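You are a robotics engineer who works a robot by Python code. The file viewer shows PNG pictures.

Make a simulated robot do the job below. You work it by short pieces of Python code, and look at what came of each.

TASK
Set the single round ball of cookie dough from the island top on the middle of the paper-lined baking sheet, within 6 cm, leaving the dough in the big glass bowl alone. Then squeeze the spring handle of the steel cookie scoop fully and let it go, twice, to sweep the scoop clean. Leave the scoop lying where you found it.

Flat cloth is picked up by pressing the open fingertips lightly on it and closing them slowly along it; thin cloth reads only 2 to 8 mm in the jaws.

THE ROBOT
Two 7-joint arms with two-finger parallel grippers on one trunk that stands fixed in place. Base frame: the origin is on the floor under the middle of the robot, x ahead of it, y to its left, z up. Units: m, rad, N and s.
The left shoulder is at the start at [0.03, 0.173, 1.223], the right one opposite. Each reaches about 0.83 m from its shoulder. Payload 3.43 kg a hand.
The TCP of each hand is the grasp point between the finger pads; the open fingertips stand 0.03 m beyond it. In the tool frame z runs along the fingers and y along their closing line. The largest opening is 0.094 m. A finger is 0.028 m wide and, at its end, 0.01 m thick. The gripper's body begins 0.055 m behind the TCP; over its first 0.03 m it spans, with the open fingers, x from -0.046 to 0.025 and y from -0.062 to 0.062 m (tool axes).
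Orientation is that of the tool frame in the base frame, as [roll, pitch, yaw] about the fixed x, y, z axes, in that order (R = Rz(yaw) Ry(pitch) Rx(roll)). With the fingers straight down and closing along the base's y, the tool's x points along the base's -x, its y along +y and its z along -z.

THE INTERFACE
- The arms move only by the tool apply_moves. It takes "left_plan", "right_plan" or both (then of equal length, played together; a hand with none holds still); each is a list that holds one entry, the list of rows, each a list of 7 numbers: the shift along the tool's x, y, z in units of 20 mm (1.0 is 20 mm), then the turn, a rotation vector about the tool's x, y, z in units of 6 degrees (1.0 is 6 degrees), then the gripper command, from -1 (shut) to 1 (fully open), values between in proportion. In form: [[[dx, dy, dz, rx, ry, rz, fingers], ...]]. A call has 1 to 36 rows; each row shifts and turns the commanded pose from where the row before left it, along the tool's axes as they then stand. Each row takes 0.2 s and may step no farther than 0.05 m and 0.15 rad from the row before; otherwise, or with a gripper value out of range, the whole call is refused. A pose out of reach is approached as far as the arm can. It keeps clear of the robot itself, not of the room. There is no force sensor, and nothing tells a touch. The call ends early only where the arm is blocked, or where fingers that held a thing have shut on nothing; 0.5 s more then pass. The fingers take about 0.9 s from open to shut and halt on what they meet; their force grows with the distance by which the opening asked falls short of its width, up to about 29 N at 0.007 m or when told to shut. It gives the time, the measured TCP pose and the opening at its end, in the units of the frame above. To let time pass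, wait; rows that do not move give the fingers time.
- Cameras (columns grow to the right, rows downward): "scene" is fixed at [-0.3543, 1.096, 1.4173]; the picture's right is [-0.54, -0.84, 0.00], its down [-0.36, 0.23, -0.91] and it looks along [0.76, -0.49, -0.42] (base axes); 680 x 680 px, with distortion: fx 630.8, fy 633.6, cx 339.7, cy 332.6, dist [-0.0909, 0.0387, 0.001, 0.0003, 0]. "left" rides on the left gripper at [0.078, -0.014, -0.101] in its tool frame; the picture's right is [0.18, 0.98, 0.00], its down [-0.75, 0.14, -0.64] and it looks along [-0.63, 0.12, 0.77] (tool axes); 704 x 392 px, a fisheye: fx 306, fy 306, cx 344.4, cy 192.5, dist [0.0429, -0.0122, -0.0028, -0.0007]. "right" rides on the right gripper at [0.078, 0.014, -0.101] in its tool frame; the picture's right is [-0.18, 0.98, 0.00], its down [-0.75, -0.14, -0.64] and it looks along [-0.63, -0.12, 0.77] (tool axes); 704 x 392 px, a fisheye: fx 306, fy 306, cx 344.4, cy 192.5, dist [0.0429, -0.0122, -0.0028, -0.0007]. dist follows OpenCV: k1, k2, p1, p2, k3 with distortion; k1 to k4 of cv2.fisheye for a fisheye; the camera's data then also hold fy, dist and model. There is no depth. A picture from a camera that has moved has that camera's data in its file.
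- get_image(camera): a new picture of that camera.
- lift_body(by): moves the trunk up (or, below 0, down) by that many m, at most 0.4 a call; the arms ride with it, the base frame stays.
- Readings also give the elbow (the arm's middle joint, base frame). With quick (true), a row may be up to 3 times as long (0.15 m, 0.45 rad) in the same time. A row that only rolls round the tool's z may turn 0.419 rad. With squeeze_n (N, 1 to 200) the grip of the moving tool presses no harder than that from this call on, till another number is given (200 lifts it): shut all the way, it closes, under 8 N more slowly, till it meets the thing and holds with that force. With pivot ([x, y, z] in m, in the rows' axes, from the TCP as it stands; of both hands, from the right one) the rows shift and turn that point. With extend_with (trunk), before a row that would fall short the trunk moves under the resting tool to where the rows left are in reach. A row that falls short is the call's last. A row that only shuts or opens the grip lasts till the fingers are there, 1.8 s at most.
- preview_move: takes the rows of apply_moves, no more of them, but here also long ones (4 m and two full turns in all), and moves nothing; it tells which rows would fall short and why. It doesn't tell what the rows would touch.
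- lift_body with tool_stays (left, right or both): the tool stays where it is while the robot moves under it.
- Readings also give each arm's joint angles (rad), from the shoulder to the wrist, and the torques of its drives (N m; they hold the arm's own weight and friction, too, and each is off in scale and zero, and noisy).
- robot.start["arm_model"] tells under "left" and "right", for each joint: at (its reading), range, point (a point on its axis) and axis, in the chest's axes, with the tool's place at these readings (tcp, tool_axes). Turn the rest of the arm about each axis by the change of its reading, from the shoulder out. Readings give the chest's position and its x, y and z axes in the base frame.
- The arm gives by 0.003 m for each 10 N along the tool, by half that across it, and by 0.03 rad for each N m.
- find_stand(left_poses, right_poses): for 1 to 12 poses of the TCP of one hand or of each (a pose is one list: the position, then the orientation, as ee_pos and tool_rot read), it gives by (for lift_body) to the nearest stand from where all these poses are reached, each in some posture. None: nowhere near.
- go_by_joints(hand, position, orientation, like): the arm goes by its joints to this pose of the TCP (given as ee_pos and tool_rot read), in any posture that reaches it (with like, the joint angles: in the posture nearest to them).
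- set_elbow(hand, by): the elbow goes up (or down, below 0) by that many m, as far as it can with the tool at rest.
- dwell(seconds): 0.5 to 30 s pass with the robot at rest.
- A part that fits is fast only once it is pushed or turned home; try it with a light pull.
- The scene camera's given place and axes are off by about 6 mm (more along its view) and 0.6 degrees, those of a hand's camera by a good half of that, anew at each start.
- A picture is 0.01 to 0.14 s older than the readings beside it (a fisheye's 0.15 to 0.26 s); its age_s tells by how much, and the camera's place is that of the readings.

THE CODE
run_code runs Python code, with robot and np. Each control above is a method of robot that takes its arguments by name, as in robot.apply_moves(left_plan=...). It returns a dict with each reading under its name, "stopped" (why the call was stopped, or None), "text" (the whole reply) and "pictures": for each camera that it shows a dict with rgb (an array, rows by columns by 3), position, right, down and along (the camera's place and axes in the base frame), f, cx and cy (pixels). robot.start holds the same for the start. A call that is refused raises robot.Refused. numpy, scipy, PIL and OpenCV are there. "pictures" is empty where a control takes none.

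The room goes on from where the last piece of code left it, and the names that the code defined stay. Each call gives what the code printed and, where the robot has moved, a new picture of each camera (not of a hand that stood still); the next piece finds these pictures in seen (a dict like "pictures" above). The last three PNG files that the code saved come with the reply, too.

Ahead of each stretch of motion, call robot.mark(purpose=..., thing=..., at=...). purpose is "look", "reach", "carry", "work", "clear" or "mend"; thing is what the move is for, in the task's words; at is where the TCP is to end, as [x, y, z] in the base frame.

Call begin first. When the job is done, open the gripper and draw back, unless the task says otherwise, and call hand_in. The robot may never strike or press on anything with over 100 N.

Request:
begin()

```text
The code runs in /workdir/runs/start0.
time: 0.0
left_ee_pos: [0.2807, 0.4267, 1.1582]
left_tool_rot: [3.141, 0.0, -3.14]
left_width: 0.0943
left_joint angles: [0.625, -0.01, -0.021, 2.056, -0.354, 0.911, -0.454]
left_joint torques: [-1.75, -9.0, 2.67, -4.73, 0.03, -0.09, -0.01]
left_elbow: [0.0559, 0.3009, 1.5168]
right_ee_pos: [0.4266, 0.0442, 1.1925]
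right_tool_rot: [3.141, 0.001, -3.14]
right_width: 0.0944
right_joint angles: [-0.705, 0.634, -0.169, 1.59, -0.216, 1.122, 0.672]
right_joint torques: [-5.03, -14.1, 1.15, -5.4, 0.17, -0.11, -0.12]
right_elbow: [0.1986, -0.1272, 1.4939]
trunk travel left (down, up): [-0.34, 0.07]
chest position: [-0.0002, 0.0004, 1.2224]
chest axes: [[1.0, 0.0, 0.0], [0.0, 1.0, 0.0], [0.0, 0.0, 1.0]]
at 0 s; pictures: scene, right, left
```

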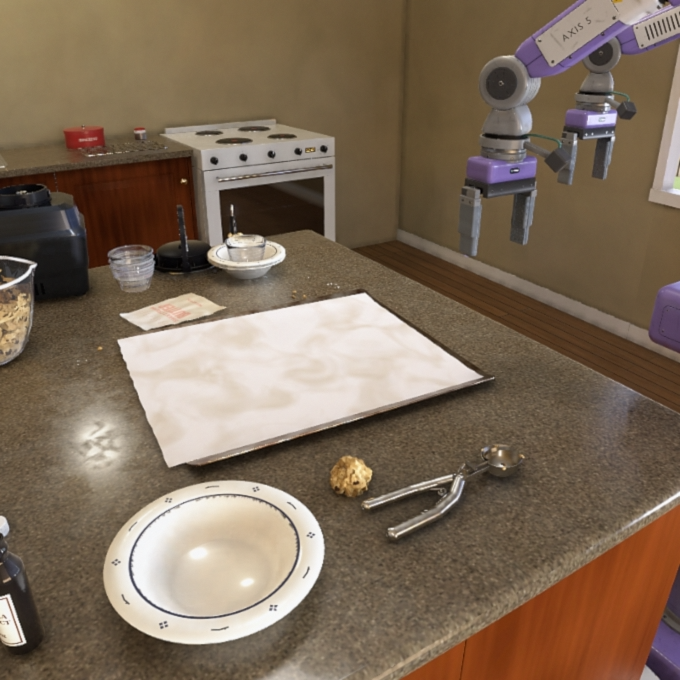

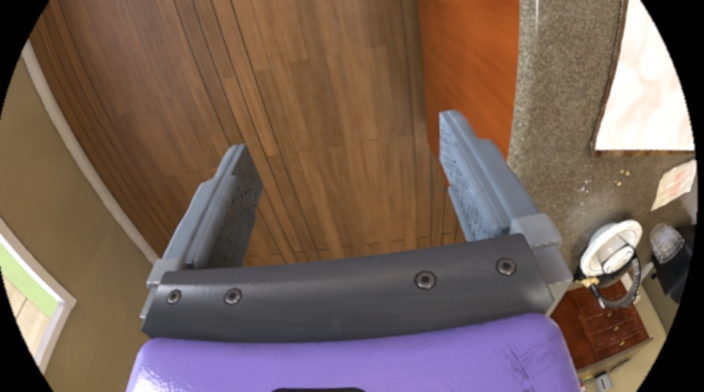

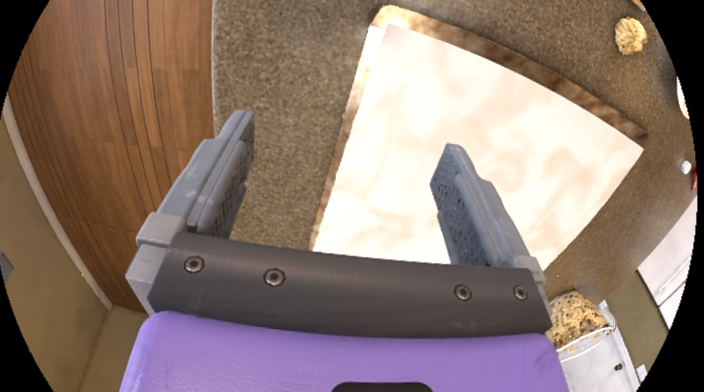

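```python
import cv2, numpy as np
from PIL import Image
s=robot.start
print(s.keys())
print(s['text'])
print(s['arm_model'])
P=s['pictures']
for k,v in P.items():
    print(k,{a:b for a,b in v.items() if a!='rgb'})
    Image.fromarray(v['rgb']).save(f'{k}0.png')
def crop(pic,box,name,sc=4):
    im=Image.fromarray(pic['rgb']).crop(box); im=im.resize((im.width*sc,im.height*sc),Image.BICUBIC); im.save(name)
crop(P['scene'],(310,410,550,570),'c1.png',5)
crop(P['left'],(352,0,704,196),'c2.png',4)
crop(P['scene'],(90,260,520,490),'c3.png',3)
```

```text
dict_keys(['stopped', 'text', 'time', 'left_ee_pos', 'left_tool_rot', 'left_width', 'left_joint angles', 'left_joint torques', 'left_elbow', 'right_ee_pos', 'right_tool_rot', 'right_width', 'right_joint angles', 'right_joint torques', 'right_elbow', 'trunk travel left (down, up)', 'chest position', 'chest axes', 'pictures', 'arm_model'])
time: 0.0
left_ee_pos: [0.2807, 0.4267, 1.1582]
left_tool_rot: [3.141, 0.0, -3.14]
left_width: 0.0943
left_joint angles: [0.625, -0.01, -0.021, 2.056, -0.354, 0.911, -0.454]
left_joint torques: [-1.75, -9.0, 2.67, -4.73, 0.03, -0.09, -0.01]
left_elbow: [0.0559, 0.3009, 1.5168]
right_ee_pos: [0.4266, 0.0442, 1.1925]
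right_tool_rot: [3.141, 0.001, -3.14]
right_width: 0.0944
right_joint angles: [-0.705, 0.634, -0.169, 1.59, -0.216, 1.122, 0.672]
right_joint torques: [-5.03, -14.1, 1.15, -5.4, 0.17, -0.11, -0.12]
right_elbow: [0.1986, -0.1272, 1.4939]
trunk travel left (down, up): [-0.34, 0.07]
chest position: [-0.0002, 0.0004, 1.2224]
chest axes: [[1.0, 0.0, 0.0], [0.0, 1.0, 0.0], [0.0, 0.0, 1.0]]
{'left': {'at': [0.62483, -0.0103, -0.02182, 2.05547, -0.35378, 0.91106, -0.45448], 'range': [[-2.25147, 2.25147], [-1.46608, 2.05949], [-2.56563, 2.56563], [0.03491, 2.56563], [-2.86234, 2.86234], [-2.00713, 2.00713], [-3.00197, 3.00197]], 'point': [[0.03, 0.1192, -0.1485], [0.03, 0.1734, 0.0], [0.0292, 0.2061, 0.0911], [0.0556, 0.3024, 0.2965], [0.1362, 0.3554, 0.2645], [0.2799, 0.4256, 0.1405], [0.2799, 0.4256, 0.0705]], 'axis': [[0.0, 0.3429, 0.9394], [-0.585, 0.7619, -0.2781], [0.0084, -0.3372, -0.9414], [-0.6025, 0.7496, -0.2739], [-0.7101, -0.3469, 0.6128], [-0.439, 0.8985, 0.0], [-0.0001, 0.0, 1.0]], 'slides': [False, False, False, False, False, False, False], 'tcp': [0.2799, 0.4256, -0.0645], 'tool_axes': [[-1.0, 0.0, -0.0001], [0.0, 1.0, 0.0], [0.0001, 0.0, -1.0]]}, 'right': {'at': [-0.70494, 0.63443, -0.16947, 1.59052, -0.21677, 1.12207, 0.67248], 'range': [[-2.25147, 2.25147], [-1.46608, 2.05949], [-2.56563, 2.56563], [0.03491, 2.56563], [-2.86234, 2.86234], [-2.00713, 2.00713], [-3.00197, 3.00197]], 'point': [[0.03, -0.1192, -0.1485], [0.03, -0.1734, 0.0], [0.0737, -0.1653, 0.0859], [0.2009, -0.1262, 0.2716], [0.2845, -0.0694, 0.2615], [0.4272, 0.0442, 0.1737], [0.4272, 0.0442, 0.1037]], 'axis': [[0.0, 0.3429, -0.9394], [-0.648, 0.7155, 0.2612], [0.4514, 0.0846, 0.8883], [-0.5353, 0.8222, 0.1937], [0.7049, 0.5611, -0.4339], [-0.6229, 0.7823, -0.0002], [0.0001, -0.0001, -1.0]], 'slides':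 [False, False, False, False, False, False, False], 'tcp': [0.4272, 0.0442, -0.0313], 'tool_axes': [[-1.0, 0.0, -0.0001], [0.0, 1.0, -0.0001], [0.0001, -0.0001, -1.0]]}}
scene {'position': array([-0.3543,  1.096 ,  1.4173]), 'right': array([-0.5379, -0.843 ,  0.    ]), 'down': array([-0.3579,  0.2284, -0.9054]), 'along': array([ 0.7633, -0.487 , -0.4245]), 'f': 630.8, 'cx': 339.7, 'cy': 332.6, 'fy': 633.6, 'dist': array([-0.0909,  0.0387,  0.001 ,  0.0003,  0.    ]), 'model': 'radial', 'age_s': 0.113}
right {'position': array([0.3502, 0.0577, 1.2929]), 'right': array([0.1851, 0.9827, 0.    ]), 'down': array([ 0.7538, -0.142 ,  0.6416]), 'along': array([ 0.6305, -0.1188, -0.767 ]), 'f': 306.0, 'cx': 344.4, 'cy': 192.5, 'fy': 306.0, 'dist': array([ 0.0429, -0.0122, -0.0028, -0.0007]), 'model': 'fisheye', 'age_s': 0.233}
left {'position': array([0.2021, 0.412 , 1.2593]), 'right': array([-1.834e-01,  9.830e-01,  9.000e-04]), 'down': array([0.754 , 0.1401, 0.6418]), 'along': array([ 0.6308,  0.1183, -0.7669]), 'f': 306.0, 'cx': 344.4, 'cy': 192.5, 'fy': 306.0, 'dist': array([ 0.0429, -0.0122, -0.0028, -0.0007]), 'model': 'fisheye', 'age_s': 0.209}
at 0 s; pictures: c1.png, c2.png, c3.png
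```

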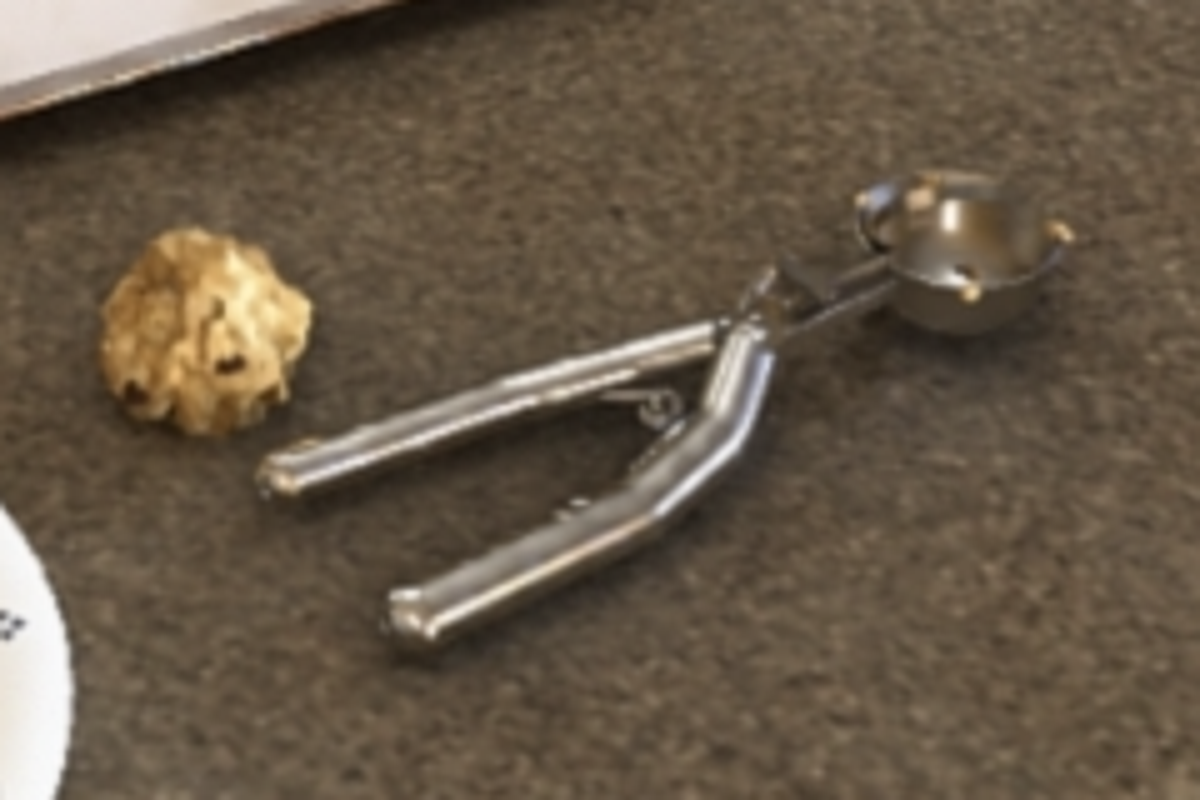

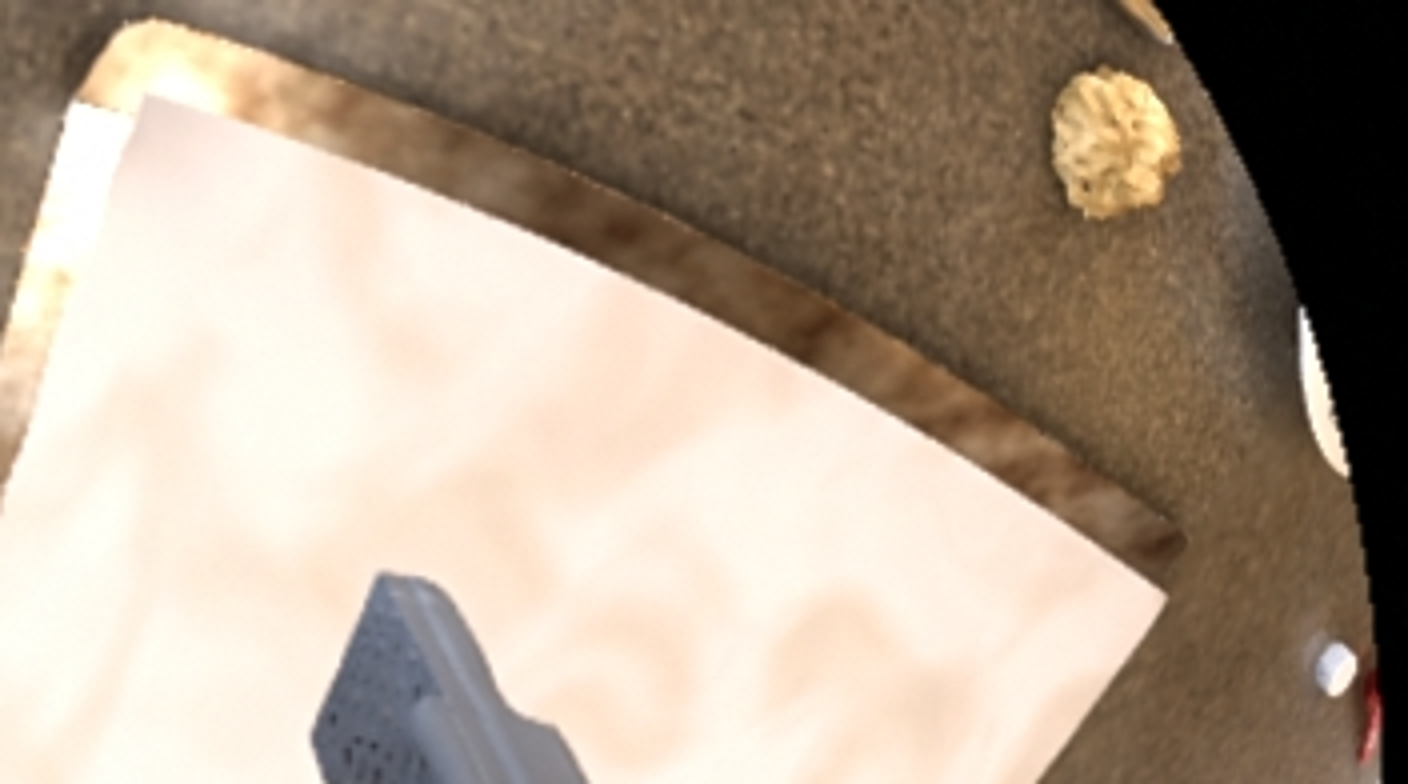

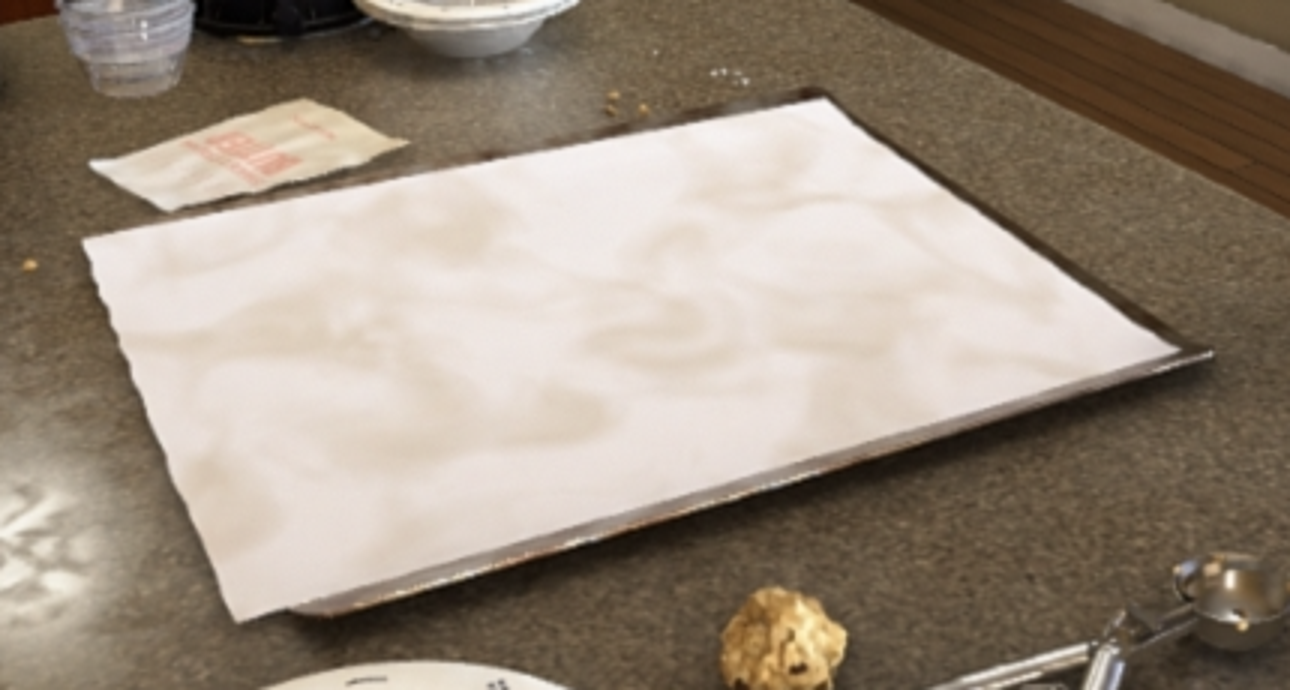

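```python
from scipy.spatial.transform import Rotation as Rot
def K(p): return np.array([[p['f'],0,p['cx']],[0,p['fy'],p['cy']],[0,0,1.]])
def ray(p,uv):
    uv=np.array(uv,float).reshape(1,1,2)
    if p['model']=='fisheye': n=cv2.fisheye.undistortPoints(uv,K(p),np.array(p['dist'],float))
    else: n=cv2.undistortPoints(uv,K(p),np.array(p['dist'],float))
    x,y=n.ravel(); d=x*np.array(p['right'])+y*np.array(p['down'])+np.array(p['along'])
    return np.array(p['position'],float),d/np.linalg.norm(d)
def proj(p,X):
    X=np.atleast_2d(X).astype(float)-p['position']
    C=np.stack([X@p['right'],X@p['down'],X@p['along']],1).reshape(-1,1,3)
    if p['model']=='fisheye': uv,_=cv2.fisheye.projectPoints(C,np.zeros(3),np.zeros(3),K(p),np.array(p['dist'],float))
    else: uv,_=cv2.projectPoints(C,np.zeros(3),np.zeros(3),K(p),np.array(p['dist'],float))
    return uv.reshape(-1,2)
def tri(obs):
    A=np.zeros((3,3));b=np.zeros(3);R=[]
    for p,uv in obs:
        o,d=ray(p,uv);M=np.eye(3)-np.outer(d,d);A+=M;b+=M@o;R.append((o,M))
    X=np.linalg.solve(A,b)
    return X,[round(float(np.linalg.norm(M@(X-o))),4) for o,M in R]
def onz(p,uv,z):
    o,d=ray(p,uv);return o+d*(z-o[2])/d[2]
np.set_printoptions(precision=4,suppress=True)
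S0,L0,R0=P['scene'],P['left'],P['right']
print('ball',tri([(S0,(310+205/5,410+331/5)),(L0,(352+1114/4,143/4))]))
print('paper near-left',tri([(S0,(90+238/3,260+622/3)),(L0,(352+1167/4,597/4))]))
print('paper near-right',tri([(S0,(90+1182/3,260+350/3)),(L0,(352+146/4,94/4))]))
print('paper far right',tri([(S0,(90+826/3,260+97/3)),(R0,(596,149.5))]))
crop(R0,(530,0,704,260),'c1.png',4)
```

```text
ball (array([0.1416, 0.7631, 0.9513]), [0.0008, 0.0008])
paper near-left (array([0.2791, 0.9369, 0.9445]), [0.002, 0.002])
paper near-right (array([0.2371, 0.4607, 0.9505]), [0.003, 0.003])
paper far right (array([0.6146, 0.4174, 0.9531]), [0.001, 0.001])
at 0 s; pictures: c1.png
```

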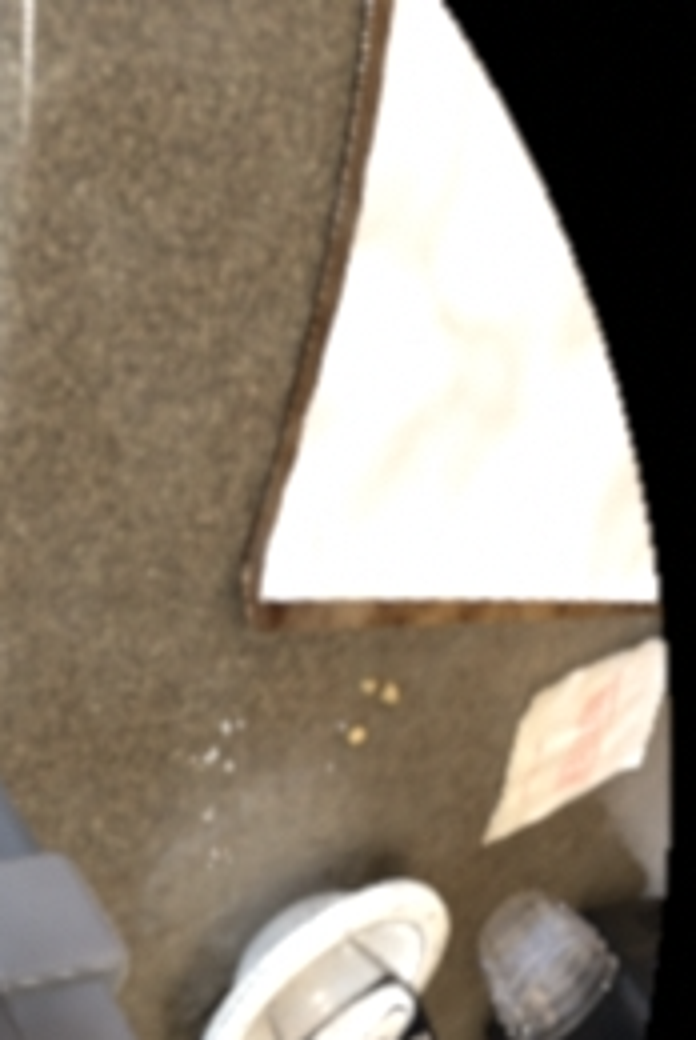

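```python
for a,b in [((90+644/3,260+108/3),(530+357/4,735/4)),((90+644/3,260+108/3),(530+368/4,686/4)),((90+614/3,260+96/3),(530+357/4,735/4)),((90+610/3,260+108/3),(530+391/4,693/4)),((90+410/3,260+143/3),(530+483/4,843/4))]:
    print(tri([(S0,a),(R0,b)]))
def topview(p,z,xr,yr,res,name,grid=0.05):
    xs=np.arange(xr[1],xr[0],-res); ys=np.arange(yr[1],yr[0],-res)
    X,Y=np.meshgrid(xs,ys,indexing='ij')
    Pts=np.stack([X.ravel(),Y.ravel(),np.full(X.size,z)],1)
    uv=proj(p,Pts).astype(np.float32)
    uv[((Pts-p['position'])@p['along'])<0.005]=-10
    im=cv2.remap(p['rgb'],uv[:,0].reshape(X.shape),uv[:,1].reshape(X.shape),cv2.INTER_CUBIC).copy()
    ov=im.copy()
    for x in np.arange(np.ceil(xr[0]/grid)*grid,xr[1],grid):
        r=int(round((xr[1]-x)/res)); cv2.line(ov,(0,r),(im.shape[1],r),(0,255,255),1); cv2.putText(im,f'{x:.2f}',(2,r-2),0,0.4,(0,255,0),1); cv2.putText(ov,f'{x:.2f}',(2,r-2),0,0.4,(0,255,0),1)
    for y in np.arange(np.ceil(yr[0]/grid)*grid,yr[1],grid):
        c=int(round((yr[1]-y)/res)); cv2.line(ov,(c,0),(c,im.shape[0]),(0,255,255),1); cv2.putText(im,f'{y:.2f}',(c+2,12),0,0.4,(0,255,0),1); cv2.putText(ov,f'{y:.2f}',(c+2,12),0,0.4,(0,255,0),1)
    im=cv2.addWeighted(im,0.75,ov,0.25,0)
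    if name: Image.fromarray(im).save(name)
    return im
topview(S0,0.94,(-0.15,0.75),(0.25,1.15),0.001,'t1.png')
topview(S0,0.945,(-0.05,0.25),(0.5,0.9),0.0004,'t2.png',0.02)
cs=[onz(S0,(90+u/3,260+v/3),0.945) for u,v in [(238,622),(1182,350),(826,97),(83,240)]]
print(cs,np.mean(cs,0))
cs=[onz(S0,(90+u/3,260+v/3),0.95) for u,v in [(325,615),(1213,353),(820,87),(140,222)]]
print(cs,np.mean(cs,0))
print('ball dia',np.linalg.norm(np.array([0.1416,0.7631,0.9513])-S0['position'])*41/630.8)
```

```text
(array([0.6991, 0.514 , 0.9455]), [0.0093, 0.0093])
(array([0.681 , 0.5197, 0.9447]), [0.0008, 0.0008])
(array([0.7113, 0.5261, 0.9449]), [0.001, 0.001])
(array([0.6888, 0.5408, 0.9456]), [0.0004, 0.0004])
(array([0.7812, 0.6576, 0.943 ]), [0.0283, 0.0283])
[array([0.2816, 0.9373, 0.945 ]), array([0.2409, 0.4522, 0.945 ]), array([0.6294, 0.4063, 0.945 ]), array([0.6776, 0.896 , 0.945 ])] [0.4574 0.673  0.945 ]
[array([0.2606, 0.9073, 0.95  ]), array([0.2238, 0.4479, 0.95  ]), array([0.6364, 0.4065, 0.95  ]), array([0.6729, 0.863 , 0.95  ])] [0.4484 0.6562 0.95  ]
ball dia 0.049238915148464776
at 0 s; pictures: t1.png, t2.png
```

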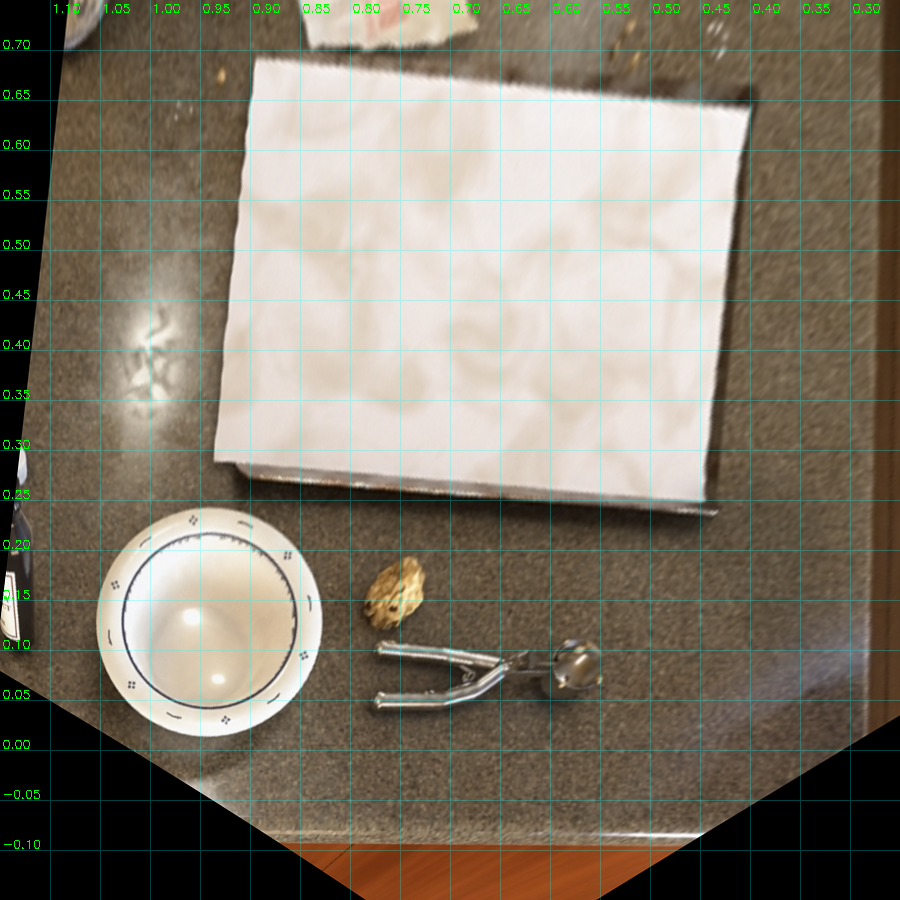

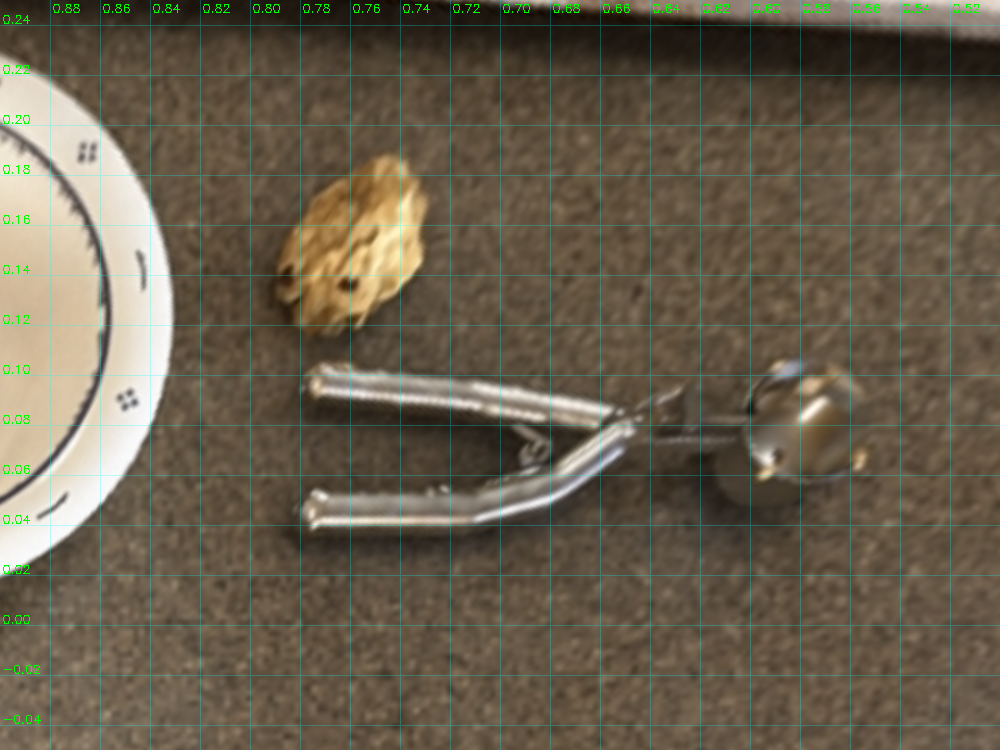

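```python
from scipy.spatial.transform import Slerp
Rdown=Rot.from_matrix(np.diag([-1,1,-1.]))
def ori(yaw,tilt=0): return Rot.from_euler('z',yaw,degrees=True)*Rot.from_euler('y',-tilt,degrees=True)*Rdown
state={'p':np.array(s['left_ee_pos']),'R':Rot.from_euler('xyz',s['left_tool_rot']),'g':1.0}
def gcmd(w): return float(np.clip(2*w/0.094-1,-1,1))
def rows_from(poses):
    p,R=state['p'],state['R'];out=[]
    for q,Q,g in poses:
        d=R.inv().apply(q-p)/0.02; r=np.degrees((R.inv()*Q).as_rotvec())/6
        out.append([*map(float,d),*map(float,r),float(g)]);p,R=q,Q
    return out
def bez(ctrl,t):
    c=[np.array(x,float) for x in ctrl]
    while len(c)>1: c=[a*(1-t)+b*t for a,b in zip(c,c[1:])]
    return c[0]
def path(ctrl,Q,g,n,p0=None,R0=None,g0=None,rw=(0,1)):
    p0=state['p'] if p0 is None else p0; R0=state['R'] if R0 is None else R0; g0=state['g'] if g0 is None else g0
    sl=Slerp([0,1],Rot.concatenate([R0,Q]));out=[]
    for i in range(1,n+1):
        u=i/n; t=0.3*u+0.7*(0.5-0.5*np.cos(np.pi*u))
        tr=float(np.clip((t-rw[0])/(rw[1]-rw[0]),0,1))
        out.append((bez([p0]+list(ctrl),t),sl(tr),g0+(g-g0)*tr))
    return out
def run(poses,**kw):
    r=robot.apply_moves(left_plan=[rows_from(poses)],**kw)
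    state['p'],state['R'],state['g']=poses[-1]
    print(r['text'])
    e=np.array(r['left_ee_pos'])-state['p']; a=(Rot.from_euler('xyz',r['left_tool_rot'])*state['R'].inv()).as_rotvec()
    print('err',e,a)
    return r
def pose(p,R): return [*map(float,p),*map(float,R.as_euler('xyz'))]
print(ori(0,12).as_matrix())
for t in (0,10,15,20):
    print(t,robot.find_stand(left_poses=[pose([0.14,0.763,0.97],ori(0,t)),pose([0.12,0.763,1.07],ori(0,t)),pose([0.447,0.657,0.98],ori(45,t)),pose([0.44,0.65,1.06],ori(45,t)),pose([0.07,0.755,0.965],ori(90,0))])['text'])
pp=path([[0.15,0.66,1.15],[0.115,0.755,1.065]],ori(0,15),gcmd(0.078),14)
print(robot.preview_move(left_plan=[rows_from(pp)])['text'])
full=pp[1::2]+[(np.array([0.138,0.763,0.97]),ori(0,15),0),(np.array([0.138,0.763,1.03]),ori(0,15),0),(np.array([0.3,0.71,1.06]),ori(22,15),0),(np.array([0.447,0.657,1.03]),ori(45,15),0),(np.array([0.447,0.657,0.98]),ori(45,15),0),(np.array([0.43,0.64,1.06]),ori(45,15),0),(np.array([0.07,0.755,1.06]),ori(90,0),0),(np.array([0.07,0.755,0.965]),ori(90,0),0)]
print(robot.preview_move(left_plan=[rows_from(full)])['text'])
```

```text
[[-0.9781  0.      0.2079]
 [ 0.      1.      0.    ]
 [-0.2079  0.     -0.9781]]
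0 by: None
10 by: None
15 by: None
20 by: None
every row is in reach
every row is in reach
at 0 s; pictures: scene
```

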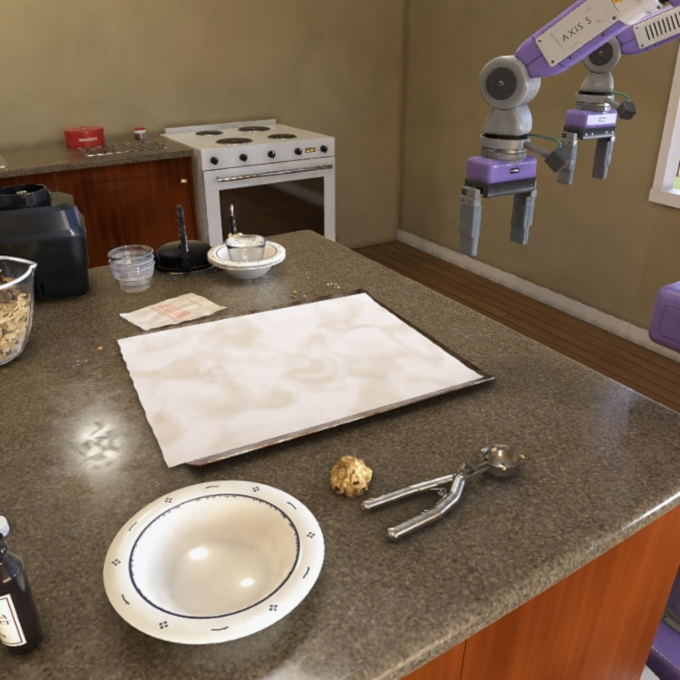

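```python
for t in (10,15,20):
    for nm,p_,R_ in [('ball',[0.14,0.763,0.97],ori(0,t)),('pre',[0.12,0.755,1.065],ori(0,t)),('ball20',[0.14,0.763,0.97],ori(15,t)),('sheet',[0.447,0.657,0.98],ori(45,t)),('over',[0.44,0.65,1.06],ori(45,t)),('scoop',[0.07,0.755,0.965],ori(90,0))]:
        print(t,nm,robot.find_stand(left_poses=[pose(p_,R_)])['text'], np.linalg.norm(np.array(p_)-R_.apply([0,0,0.205])-[0.03,0.1734,1.2224]))
m=s['arm_model']['left'];pt=np.array(m['point']);print(np.linalg.norm(pt[3]-pt[1])+np.linalg.norm(pt[5]-pt[3]))
```

```text
10 ball by: None 0.5964189313515342
10 pre by: 0.0 0.5858302814904676
10 ball20 by: 0.0 0.5874673978346239
10 sheet by: None 0.6044234284095111
10 over by: None 0.5945080126490221
10 scoop by: 0.0 0.5853241153412355
15 ball by: None 0.5948346937243812
15 pre by: 0.0 0.584185621153053
15 ball20 by: 0.0 0.5814058911783743
15 sheet by: 0.0 0.5873384369826249
15 over by: 0.0 0.5768924506078543
15 scoop by: 0.0 0.5853241153412355
20 ball by: -0.1 0.5939618340992993
20 pre by: 0.0 0.5830057059081712
20 ball20 by: 0.0 0.5761227878777961
20 sheet by: 0.0 0.5708328103281196
20 over by: 0.0 0.5596121909380425
20 scoop by: 0.0 0.5853241153412355
0.624066508391012
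at 0 s; pictures: scene
```

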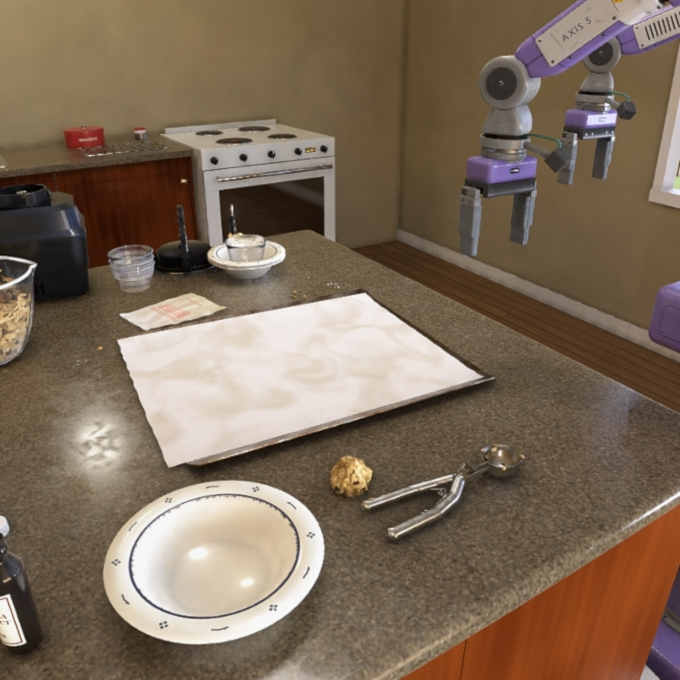

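```python
Rg=ori(15,15);B=np.array([0.1416,0.7631,0.953])
pre=B-Rg.apply([0,0,0.10])
robot.mark(purpose='reach',thing='ball of cookie dough',at=list(map(float,pre)))
r=run(path([[0.13,0.70,1.14],pre],Rg,gcmd(0.076),13))
```

```text
time: 3.2
left_ee_pos: [0.1176, 0.7551, 1.049]
left_tool_rot: [3.14, 0.263, -2.877]
left_width: 0.0757
left_joint angles: [1.375, 0.674, -0.244, 1.072, 0.459, 1.019, -1.484]
left_joint torques: [-0.63, -17.82, -0.4, -5.69, 0.18, -0.06, 0.02]
left_elbow: [0.0662, 0.4627, 1.3583]
right_ee_pos: [0.4266, 0.0441, 1.1925]
right_tool_rot: [3.141, 0.001, -3.14]
right_width: 0.0944
right_joint angles: [-0.705, 0.634, -0.169, 1.59, -0.216, 1.122, 0.672]
right_joint torques: [-4.91, -13.85, 1.1, -5.6, 0.15, -0.11, -0.11]
right_elbow: [0.1986, -0.1272, 1.4939]
left joints allow a turn about the tool's z of: [2.094, -4.712]
trunk travel left (down, up): [-0.34, 0.07]
chest position: [-0.0002, 0.0003, 1.2224]
chest axes: [[1.0, 0.0, 0.0], [0.0, 1.0, 0.0001], [0.0, -0.0001, 1.0]]
err [ 0.001  -0.0013 -0.0006] [ 0.0018 -0.0008  0.0032]
at 3 s; pictures: scene, left
```

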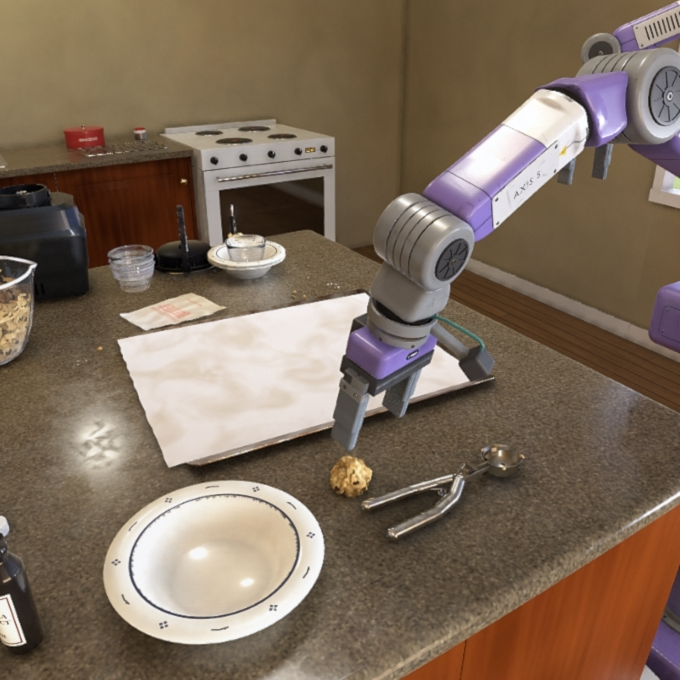

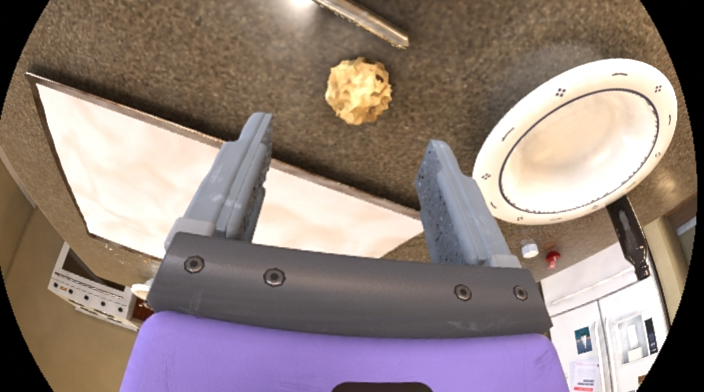

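```python
L1=robot.get_image(camera='left')['pictures']['left'];S1=seen['scene'];r1=r
crop(L1,(280,0,460,150),'c1.png',6)
crop(S1,(310,360,450,510),'c2.png',6)
o=[(S0,(351,476.2)),(L0,(630.5,35.7)),(L1,(358.5,91))]
print(tri(o),tri(o[1:]),tri([o[0],o[2]]))
X=tri(o)[0]
a=ray(L1,(326,91))[1];b=ray(L1,(392,91))[1];print('dia',2*np.sin(np.arccos(a@b)/2)*np.linalg.norm(X-L1['position']))
print('handle end',tri([(S0,(310+275/5,410+472/5)),(L1,(406,42))]))
print('sheet corner',tri([(S0,(494,377.6)),(L1,(27,73)),(L0,(385,5))]))
Rm=Rot.from_euler('xyz',r['left_tool_rot']);pm=np.array(r['left_ee_pos'])
for sy in (-1,1):
    T=pm+Rm.apply([0,sy*0.038,0.03]);print(T,proj(S1,T),proj(L1,T))
crop(L1,(0,40,240,280),'c3.png',4)
```

```text
(array([0.1389, 0.7669, 0.9507]), [0.0037, 0.0031, 0.0047]) (array([0.1397, 0.7722, 0.9432]), [0.0007, 0.0007]) (array([0.1323, 0.7687, 0.9587]), [0.0017, 0.0017])
dia 0.045892439022906156
handle end (array([0.0883, 0.7789, 0.9535]), [0.0019, 0.0019])
sheet corner (array([0.2235, 0.4559, 0.9486]), [0.0062, 0.0071, 0.0013])
[0.1351 0.7205 1.02  ] [[385.9941 418.8224]] [[267.7927 135.8951]]
[0.1152 0.7939 1.0201] [[341.7416 447.5597]] [[413.7699 158.938 ]]
at 3 s; pictures: c1.png, c2.png, c3.png
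```

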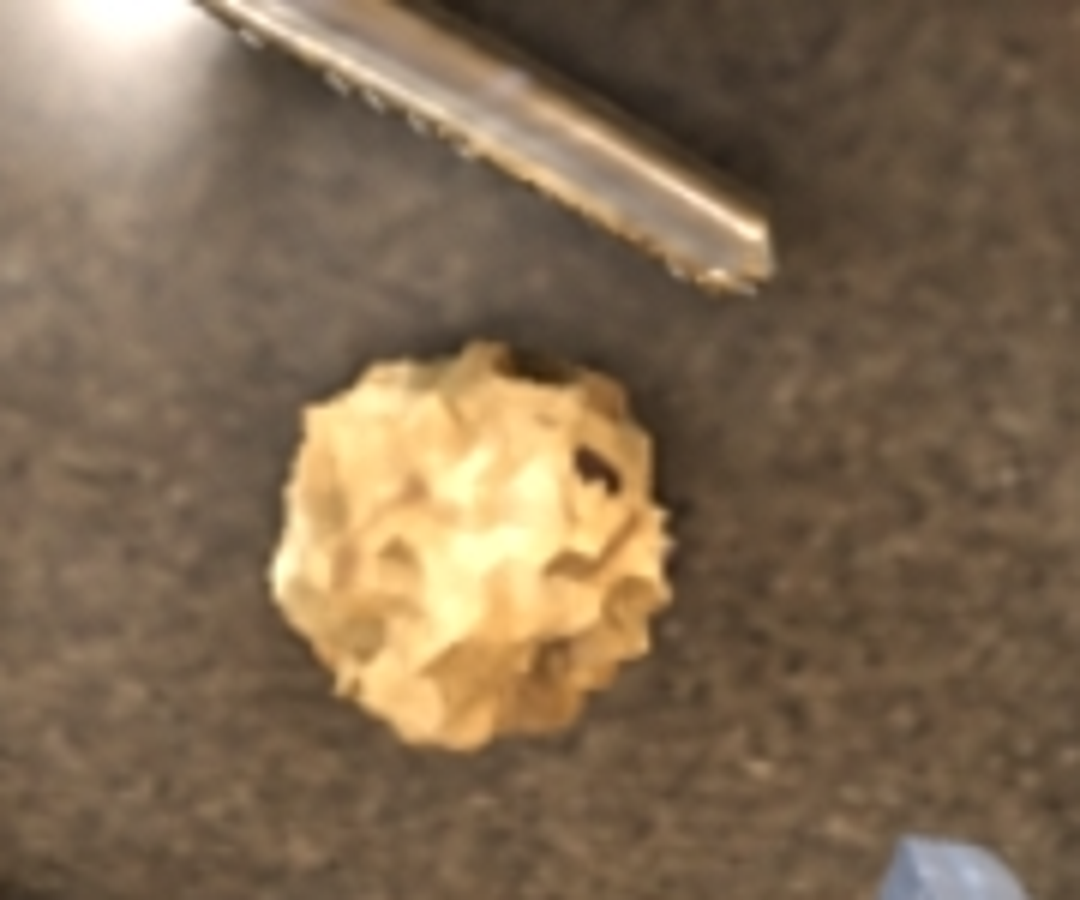

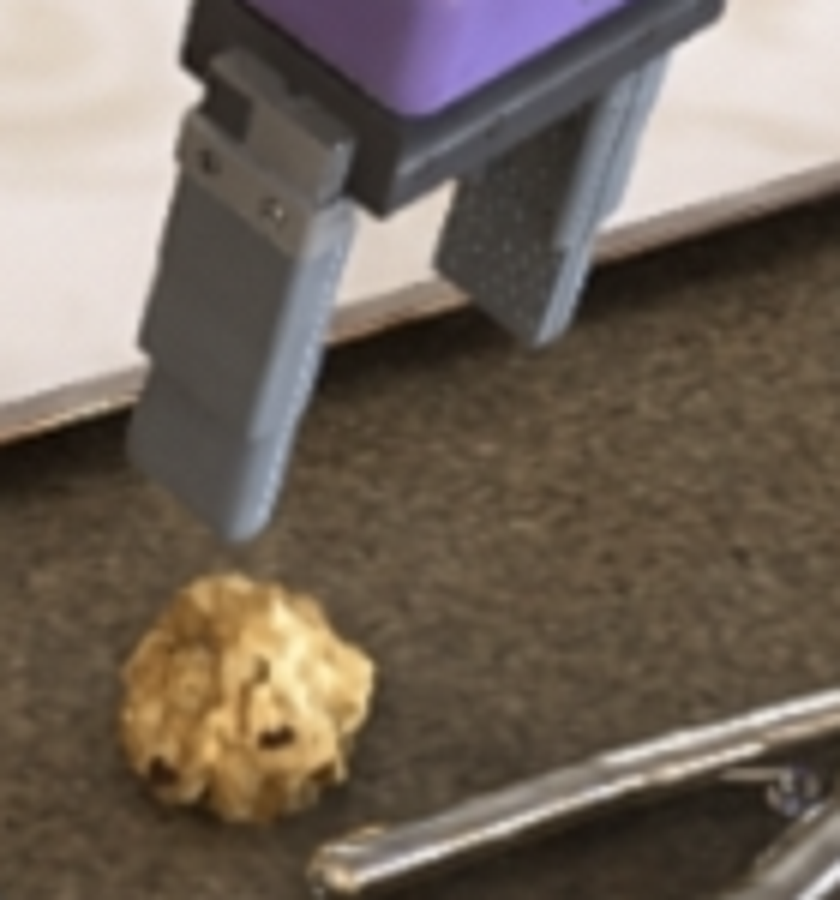

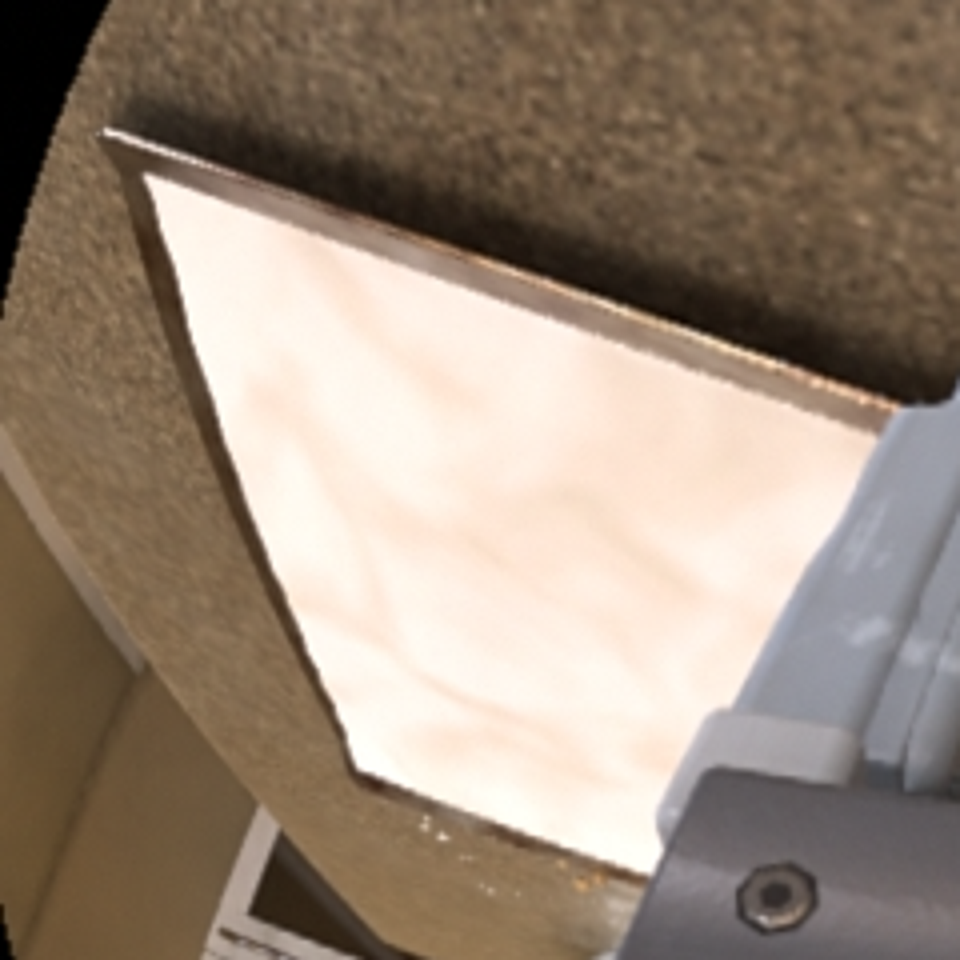

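```python
crop(L1,(220,95,480,245),'c1.png',5)
crop(L1,(460,45,690,275),'c2.png',5)
crop(S0,(95,470,335,655),'c3.png',5)
```

```text
at 3 s; pictures: c1.png, c2.png, c3.png
```

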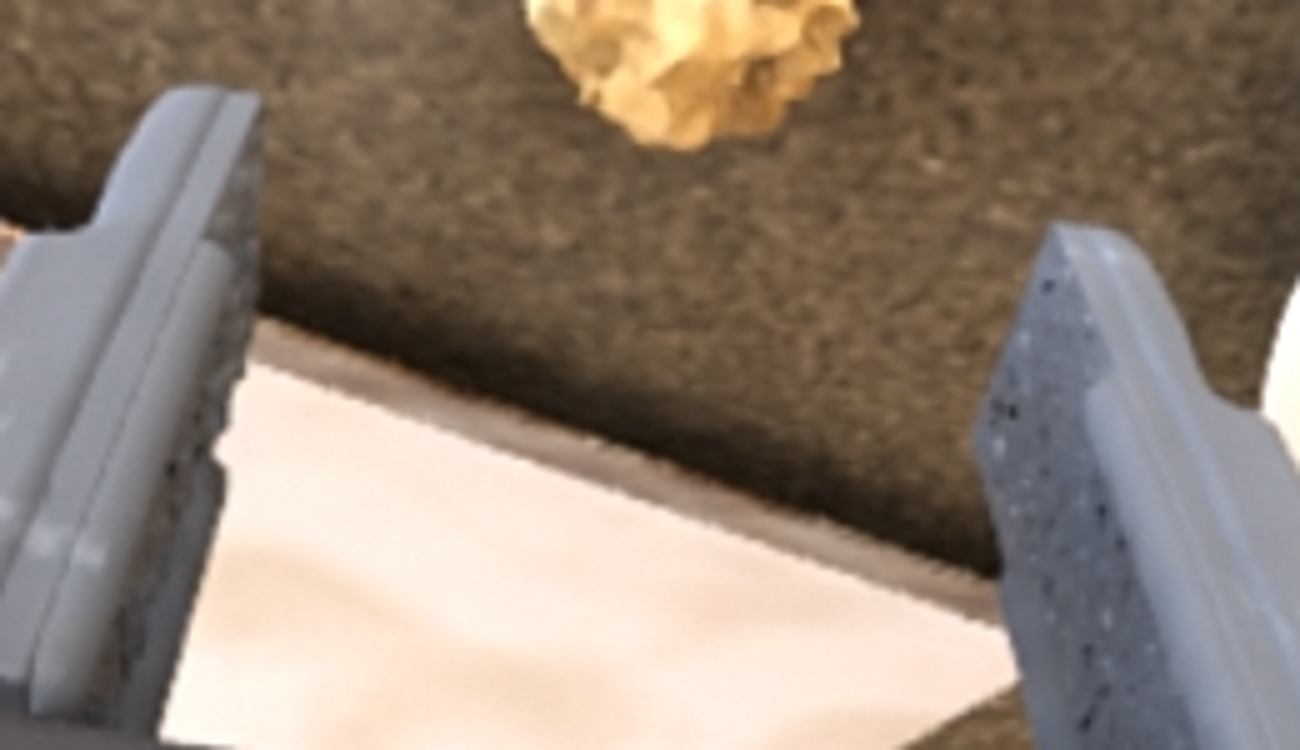

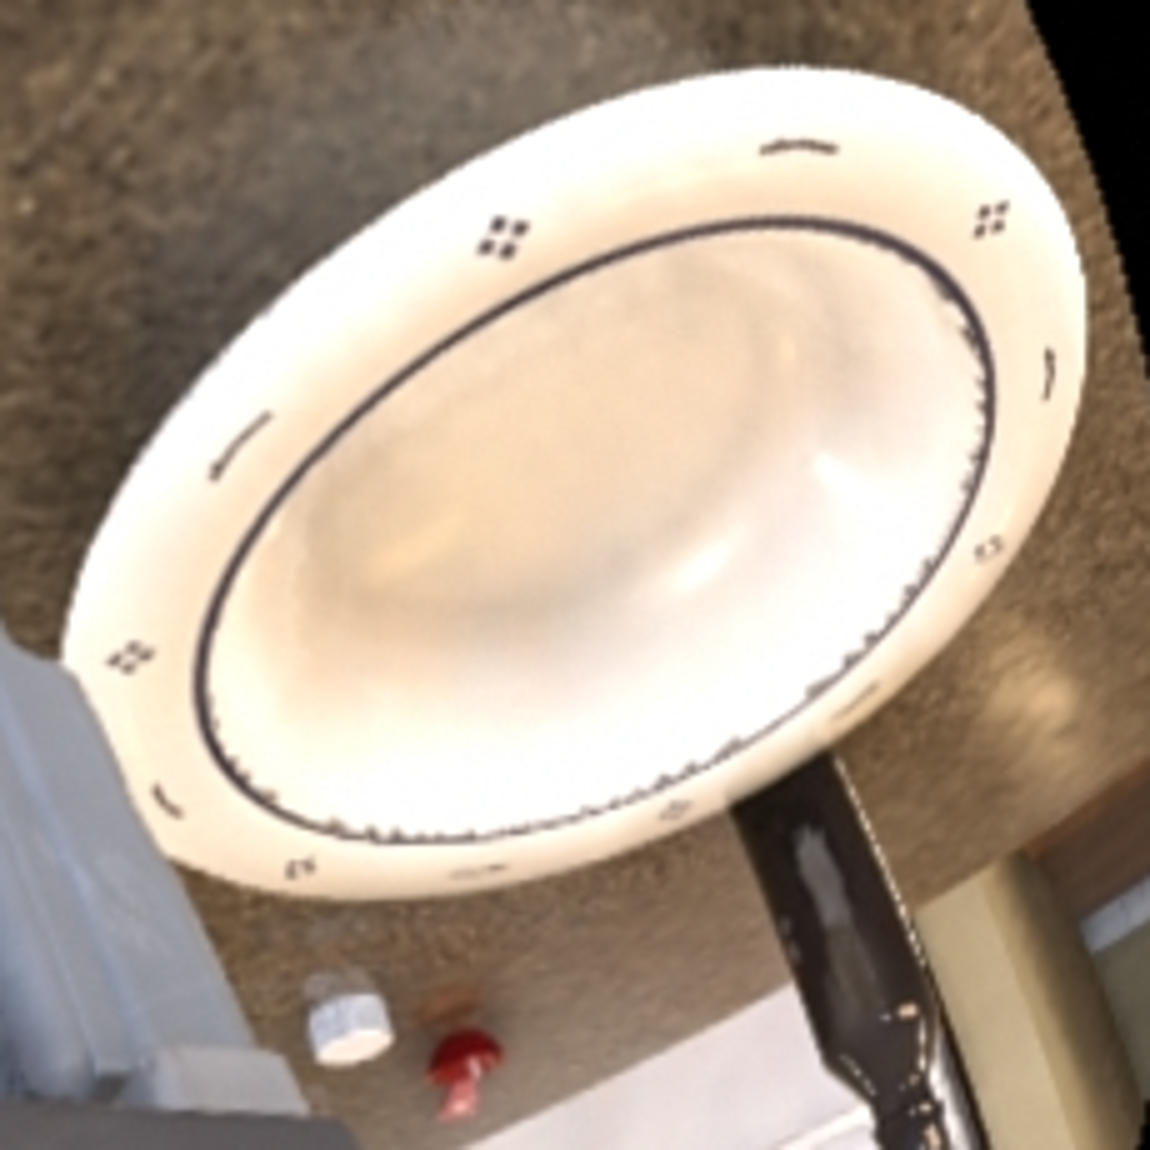

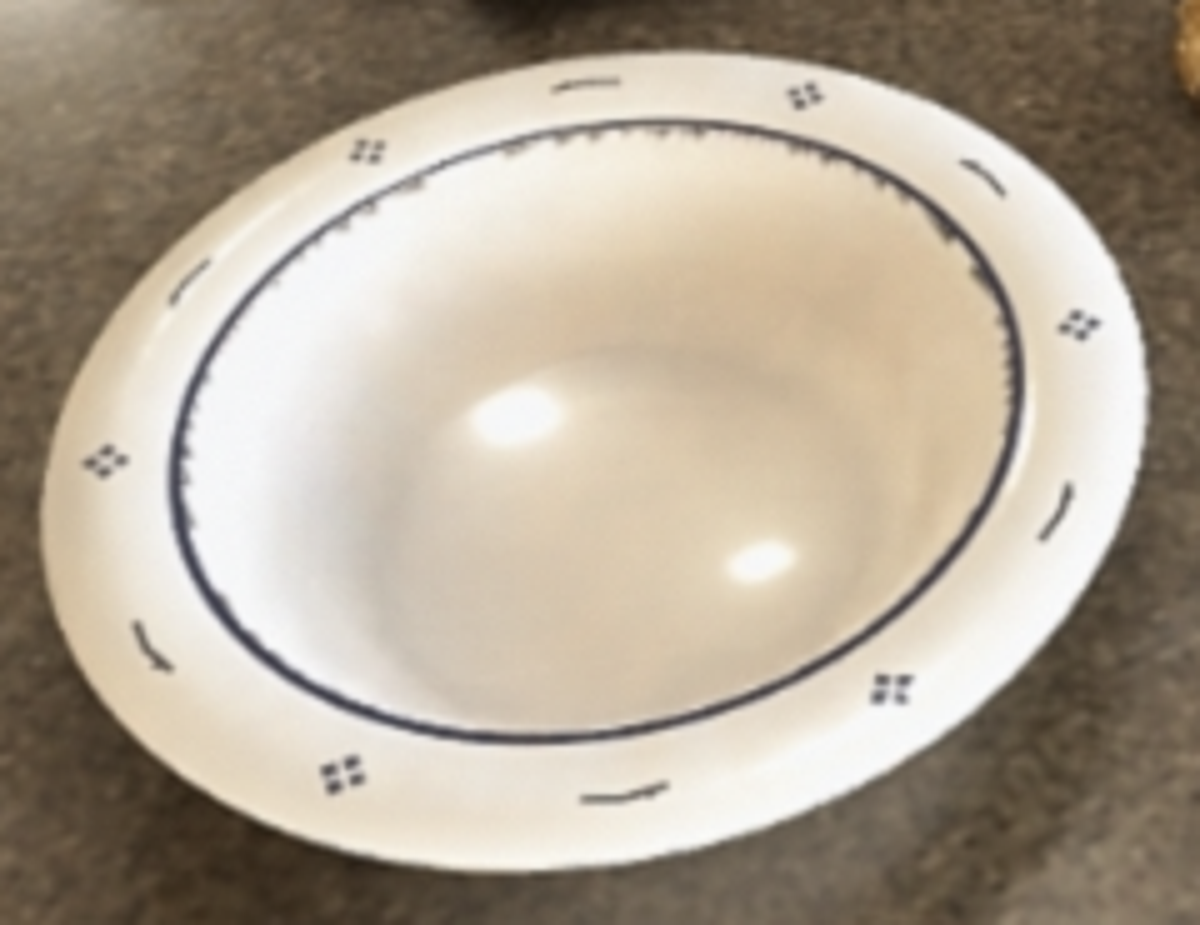

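```python
crop(S0,(445,120,635,270),'c4.png',6)
crop(L0,(200,95,500,245),'c5.png',4)
crop(R0,(200,95,500,245),'c6.png',4)
```

```text
at 3 s; pictures: c4.png, c5.png, c6.png
```

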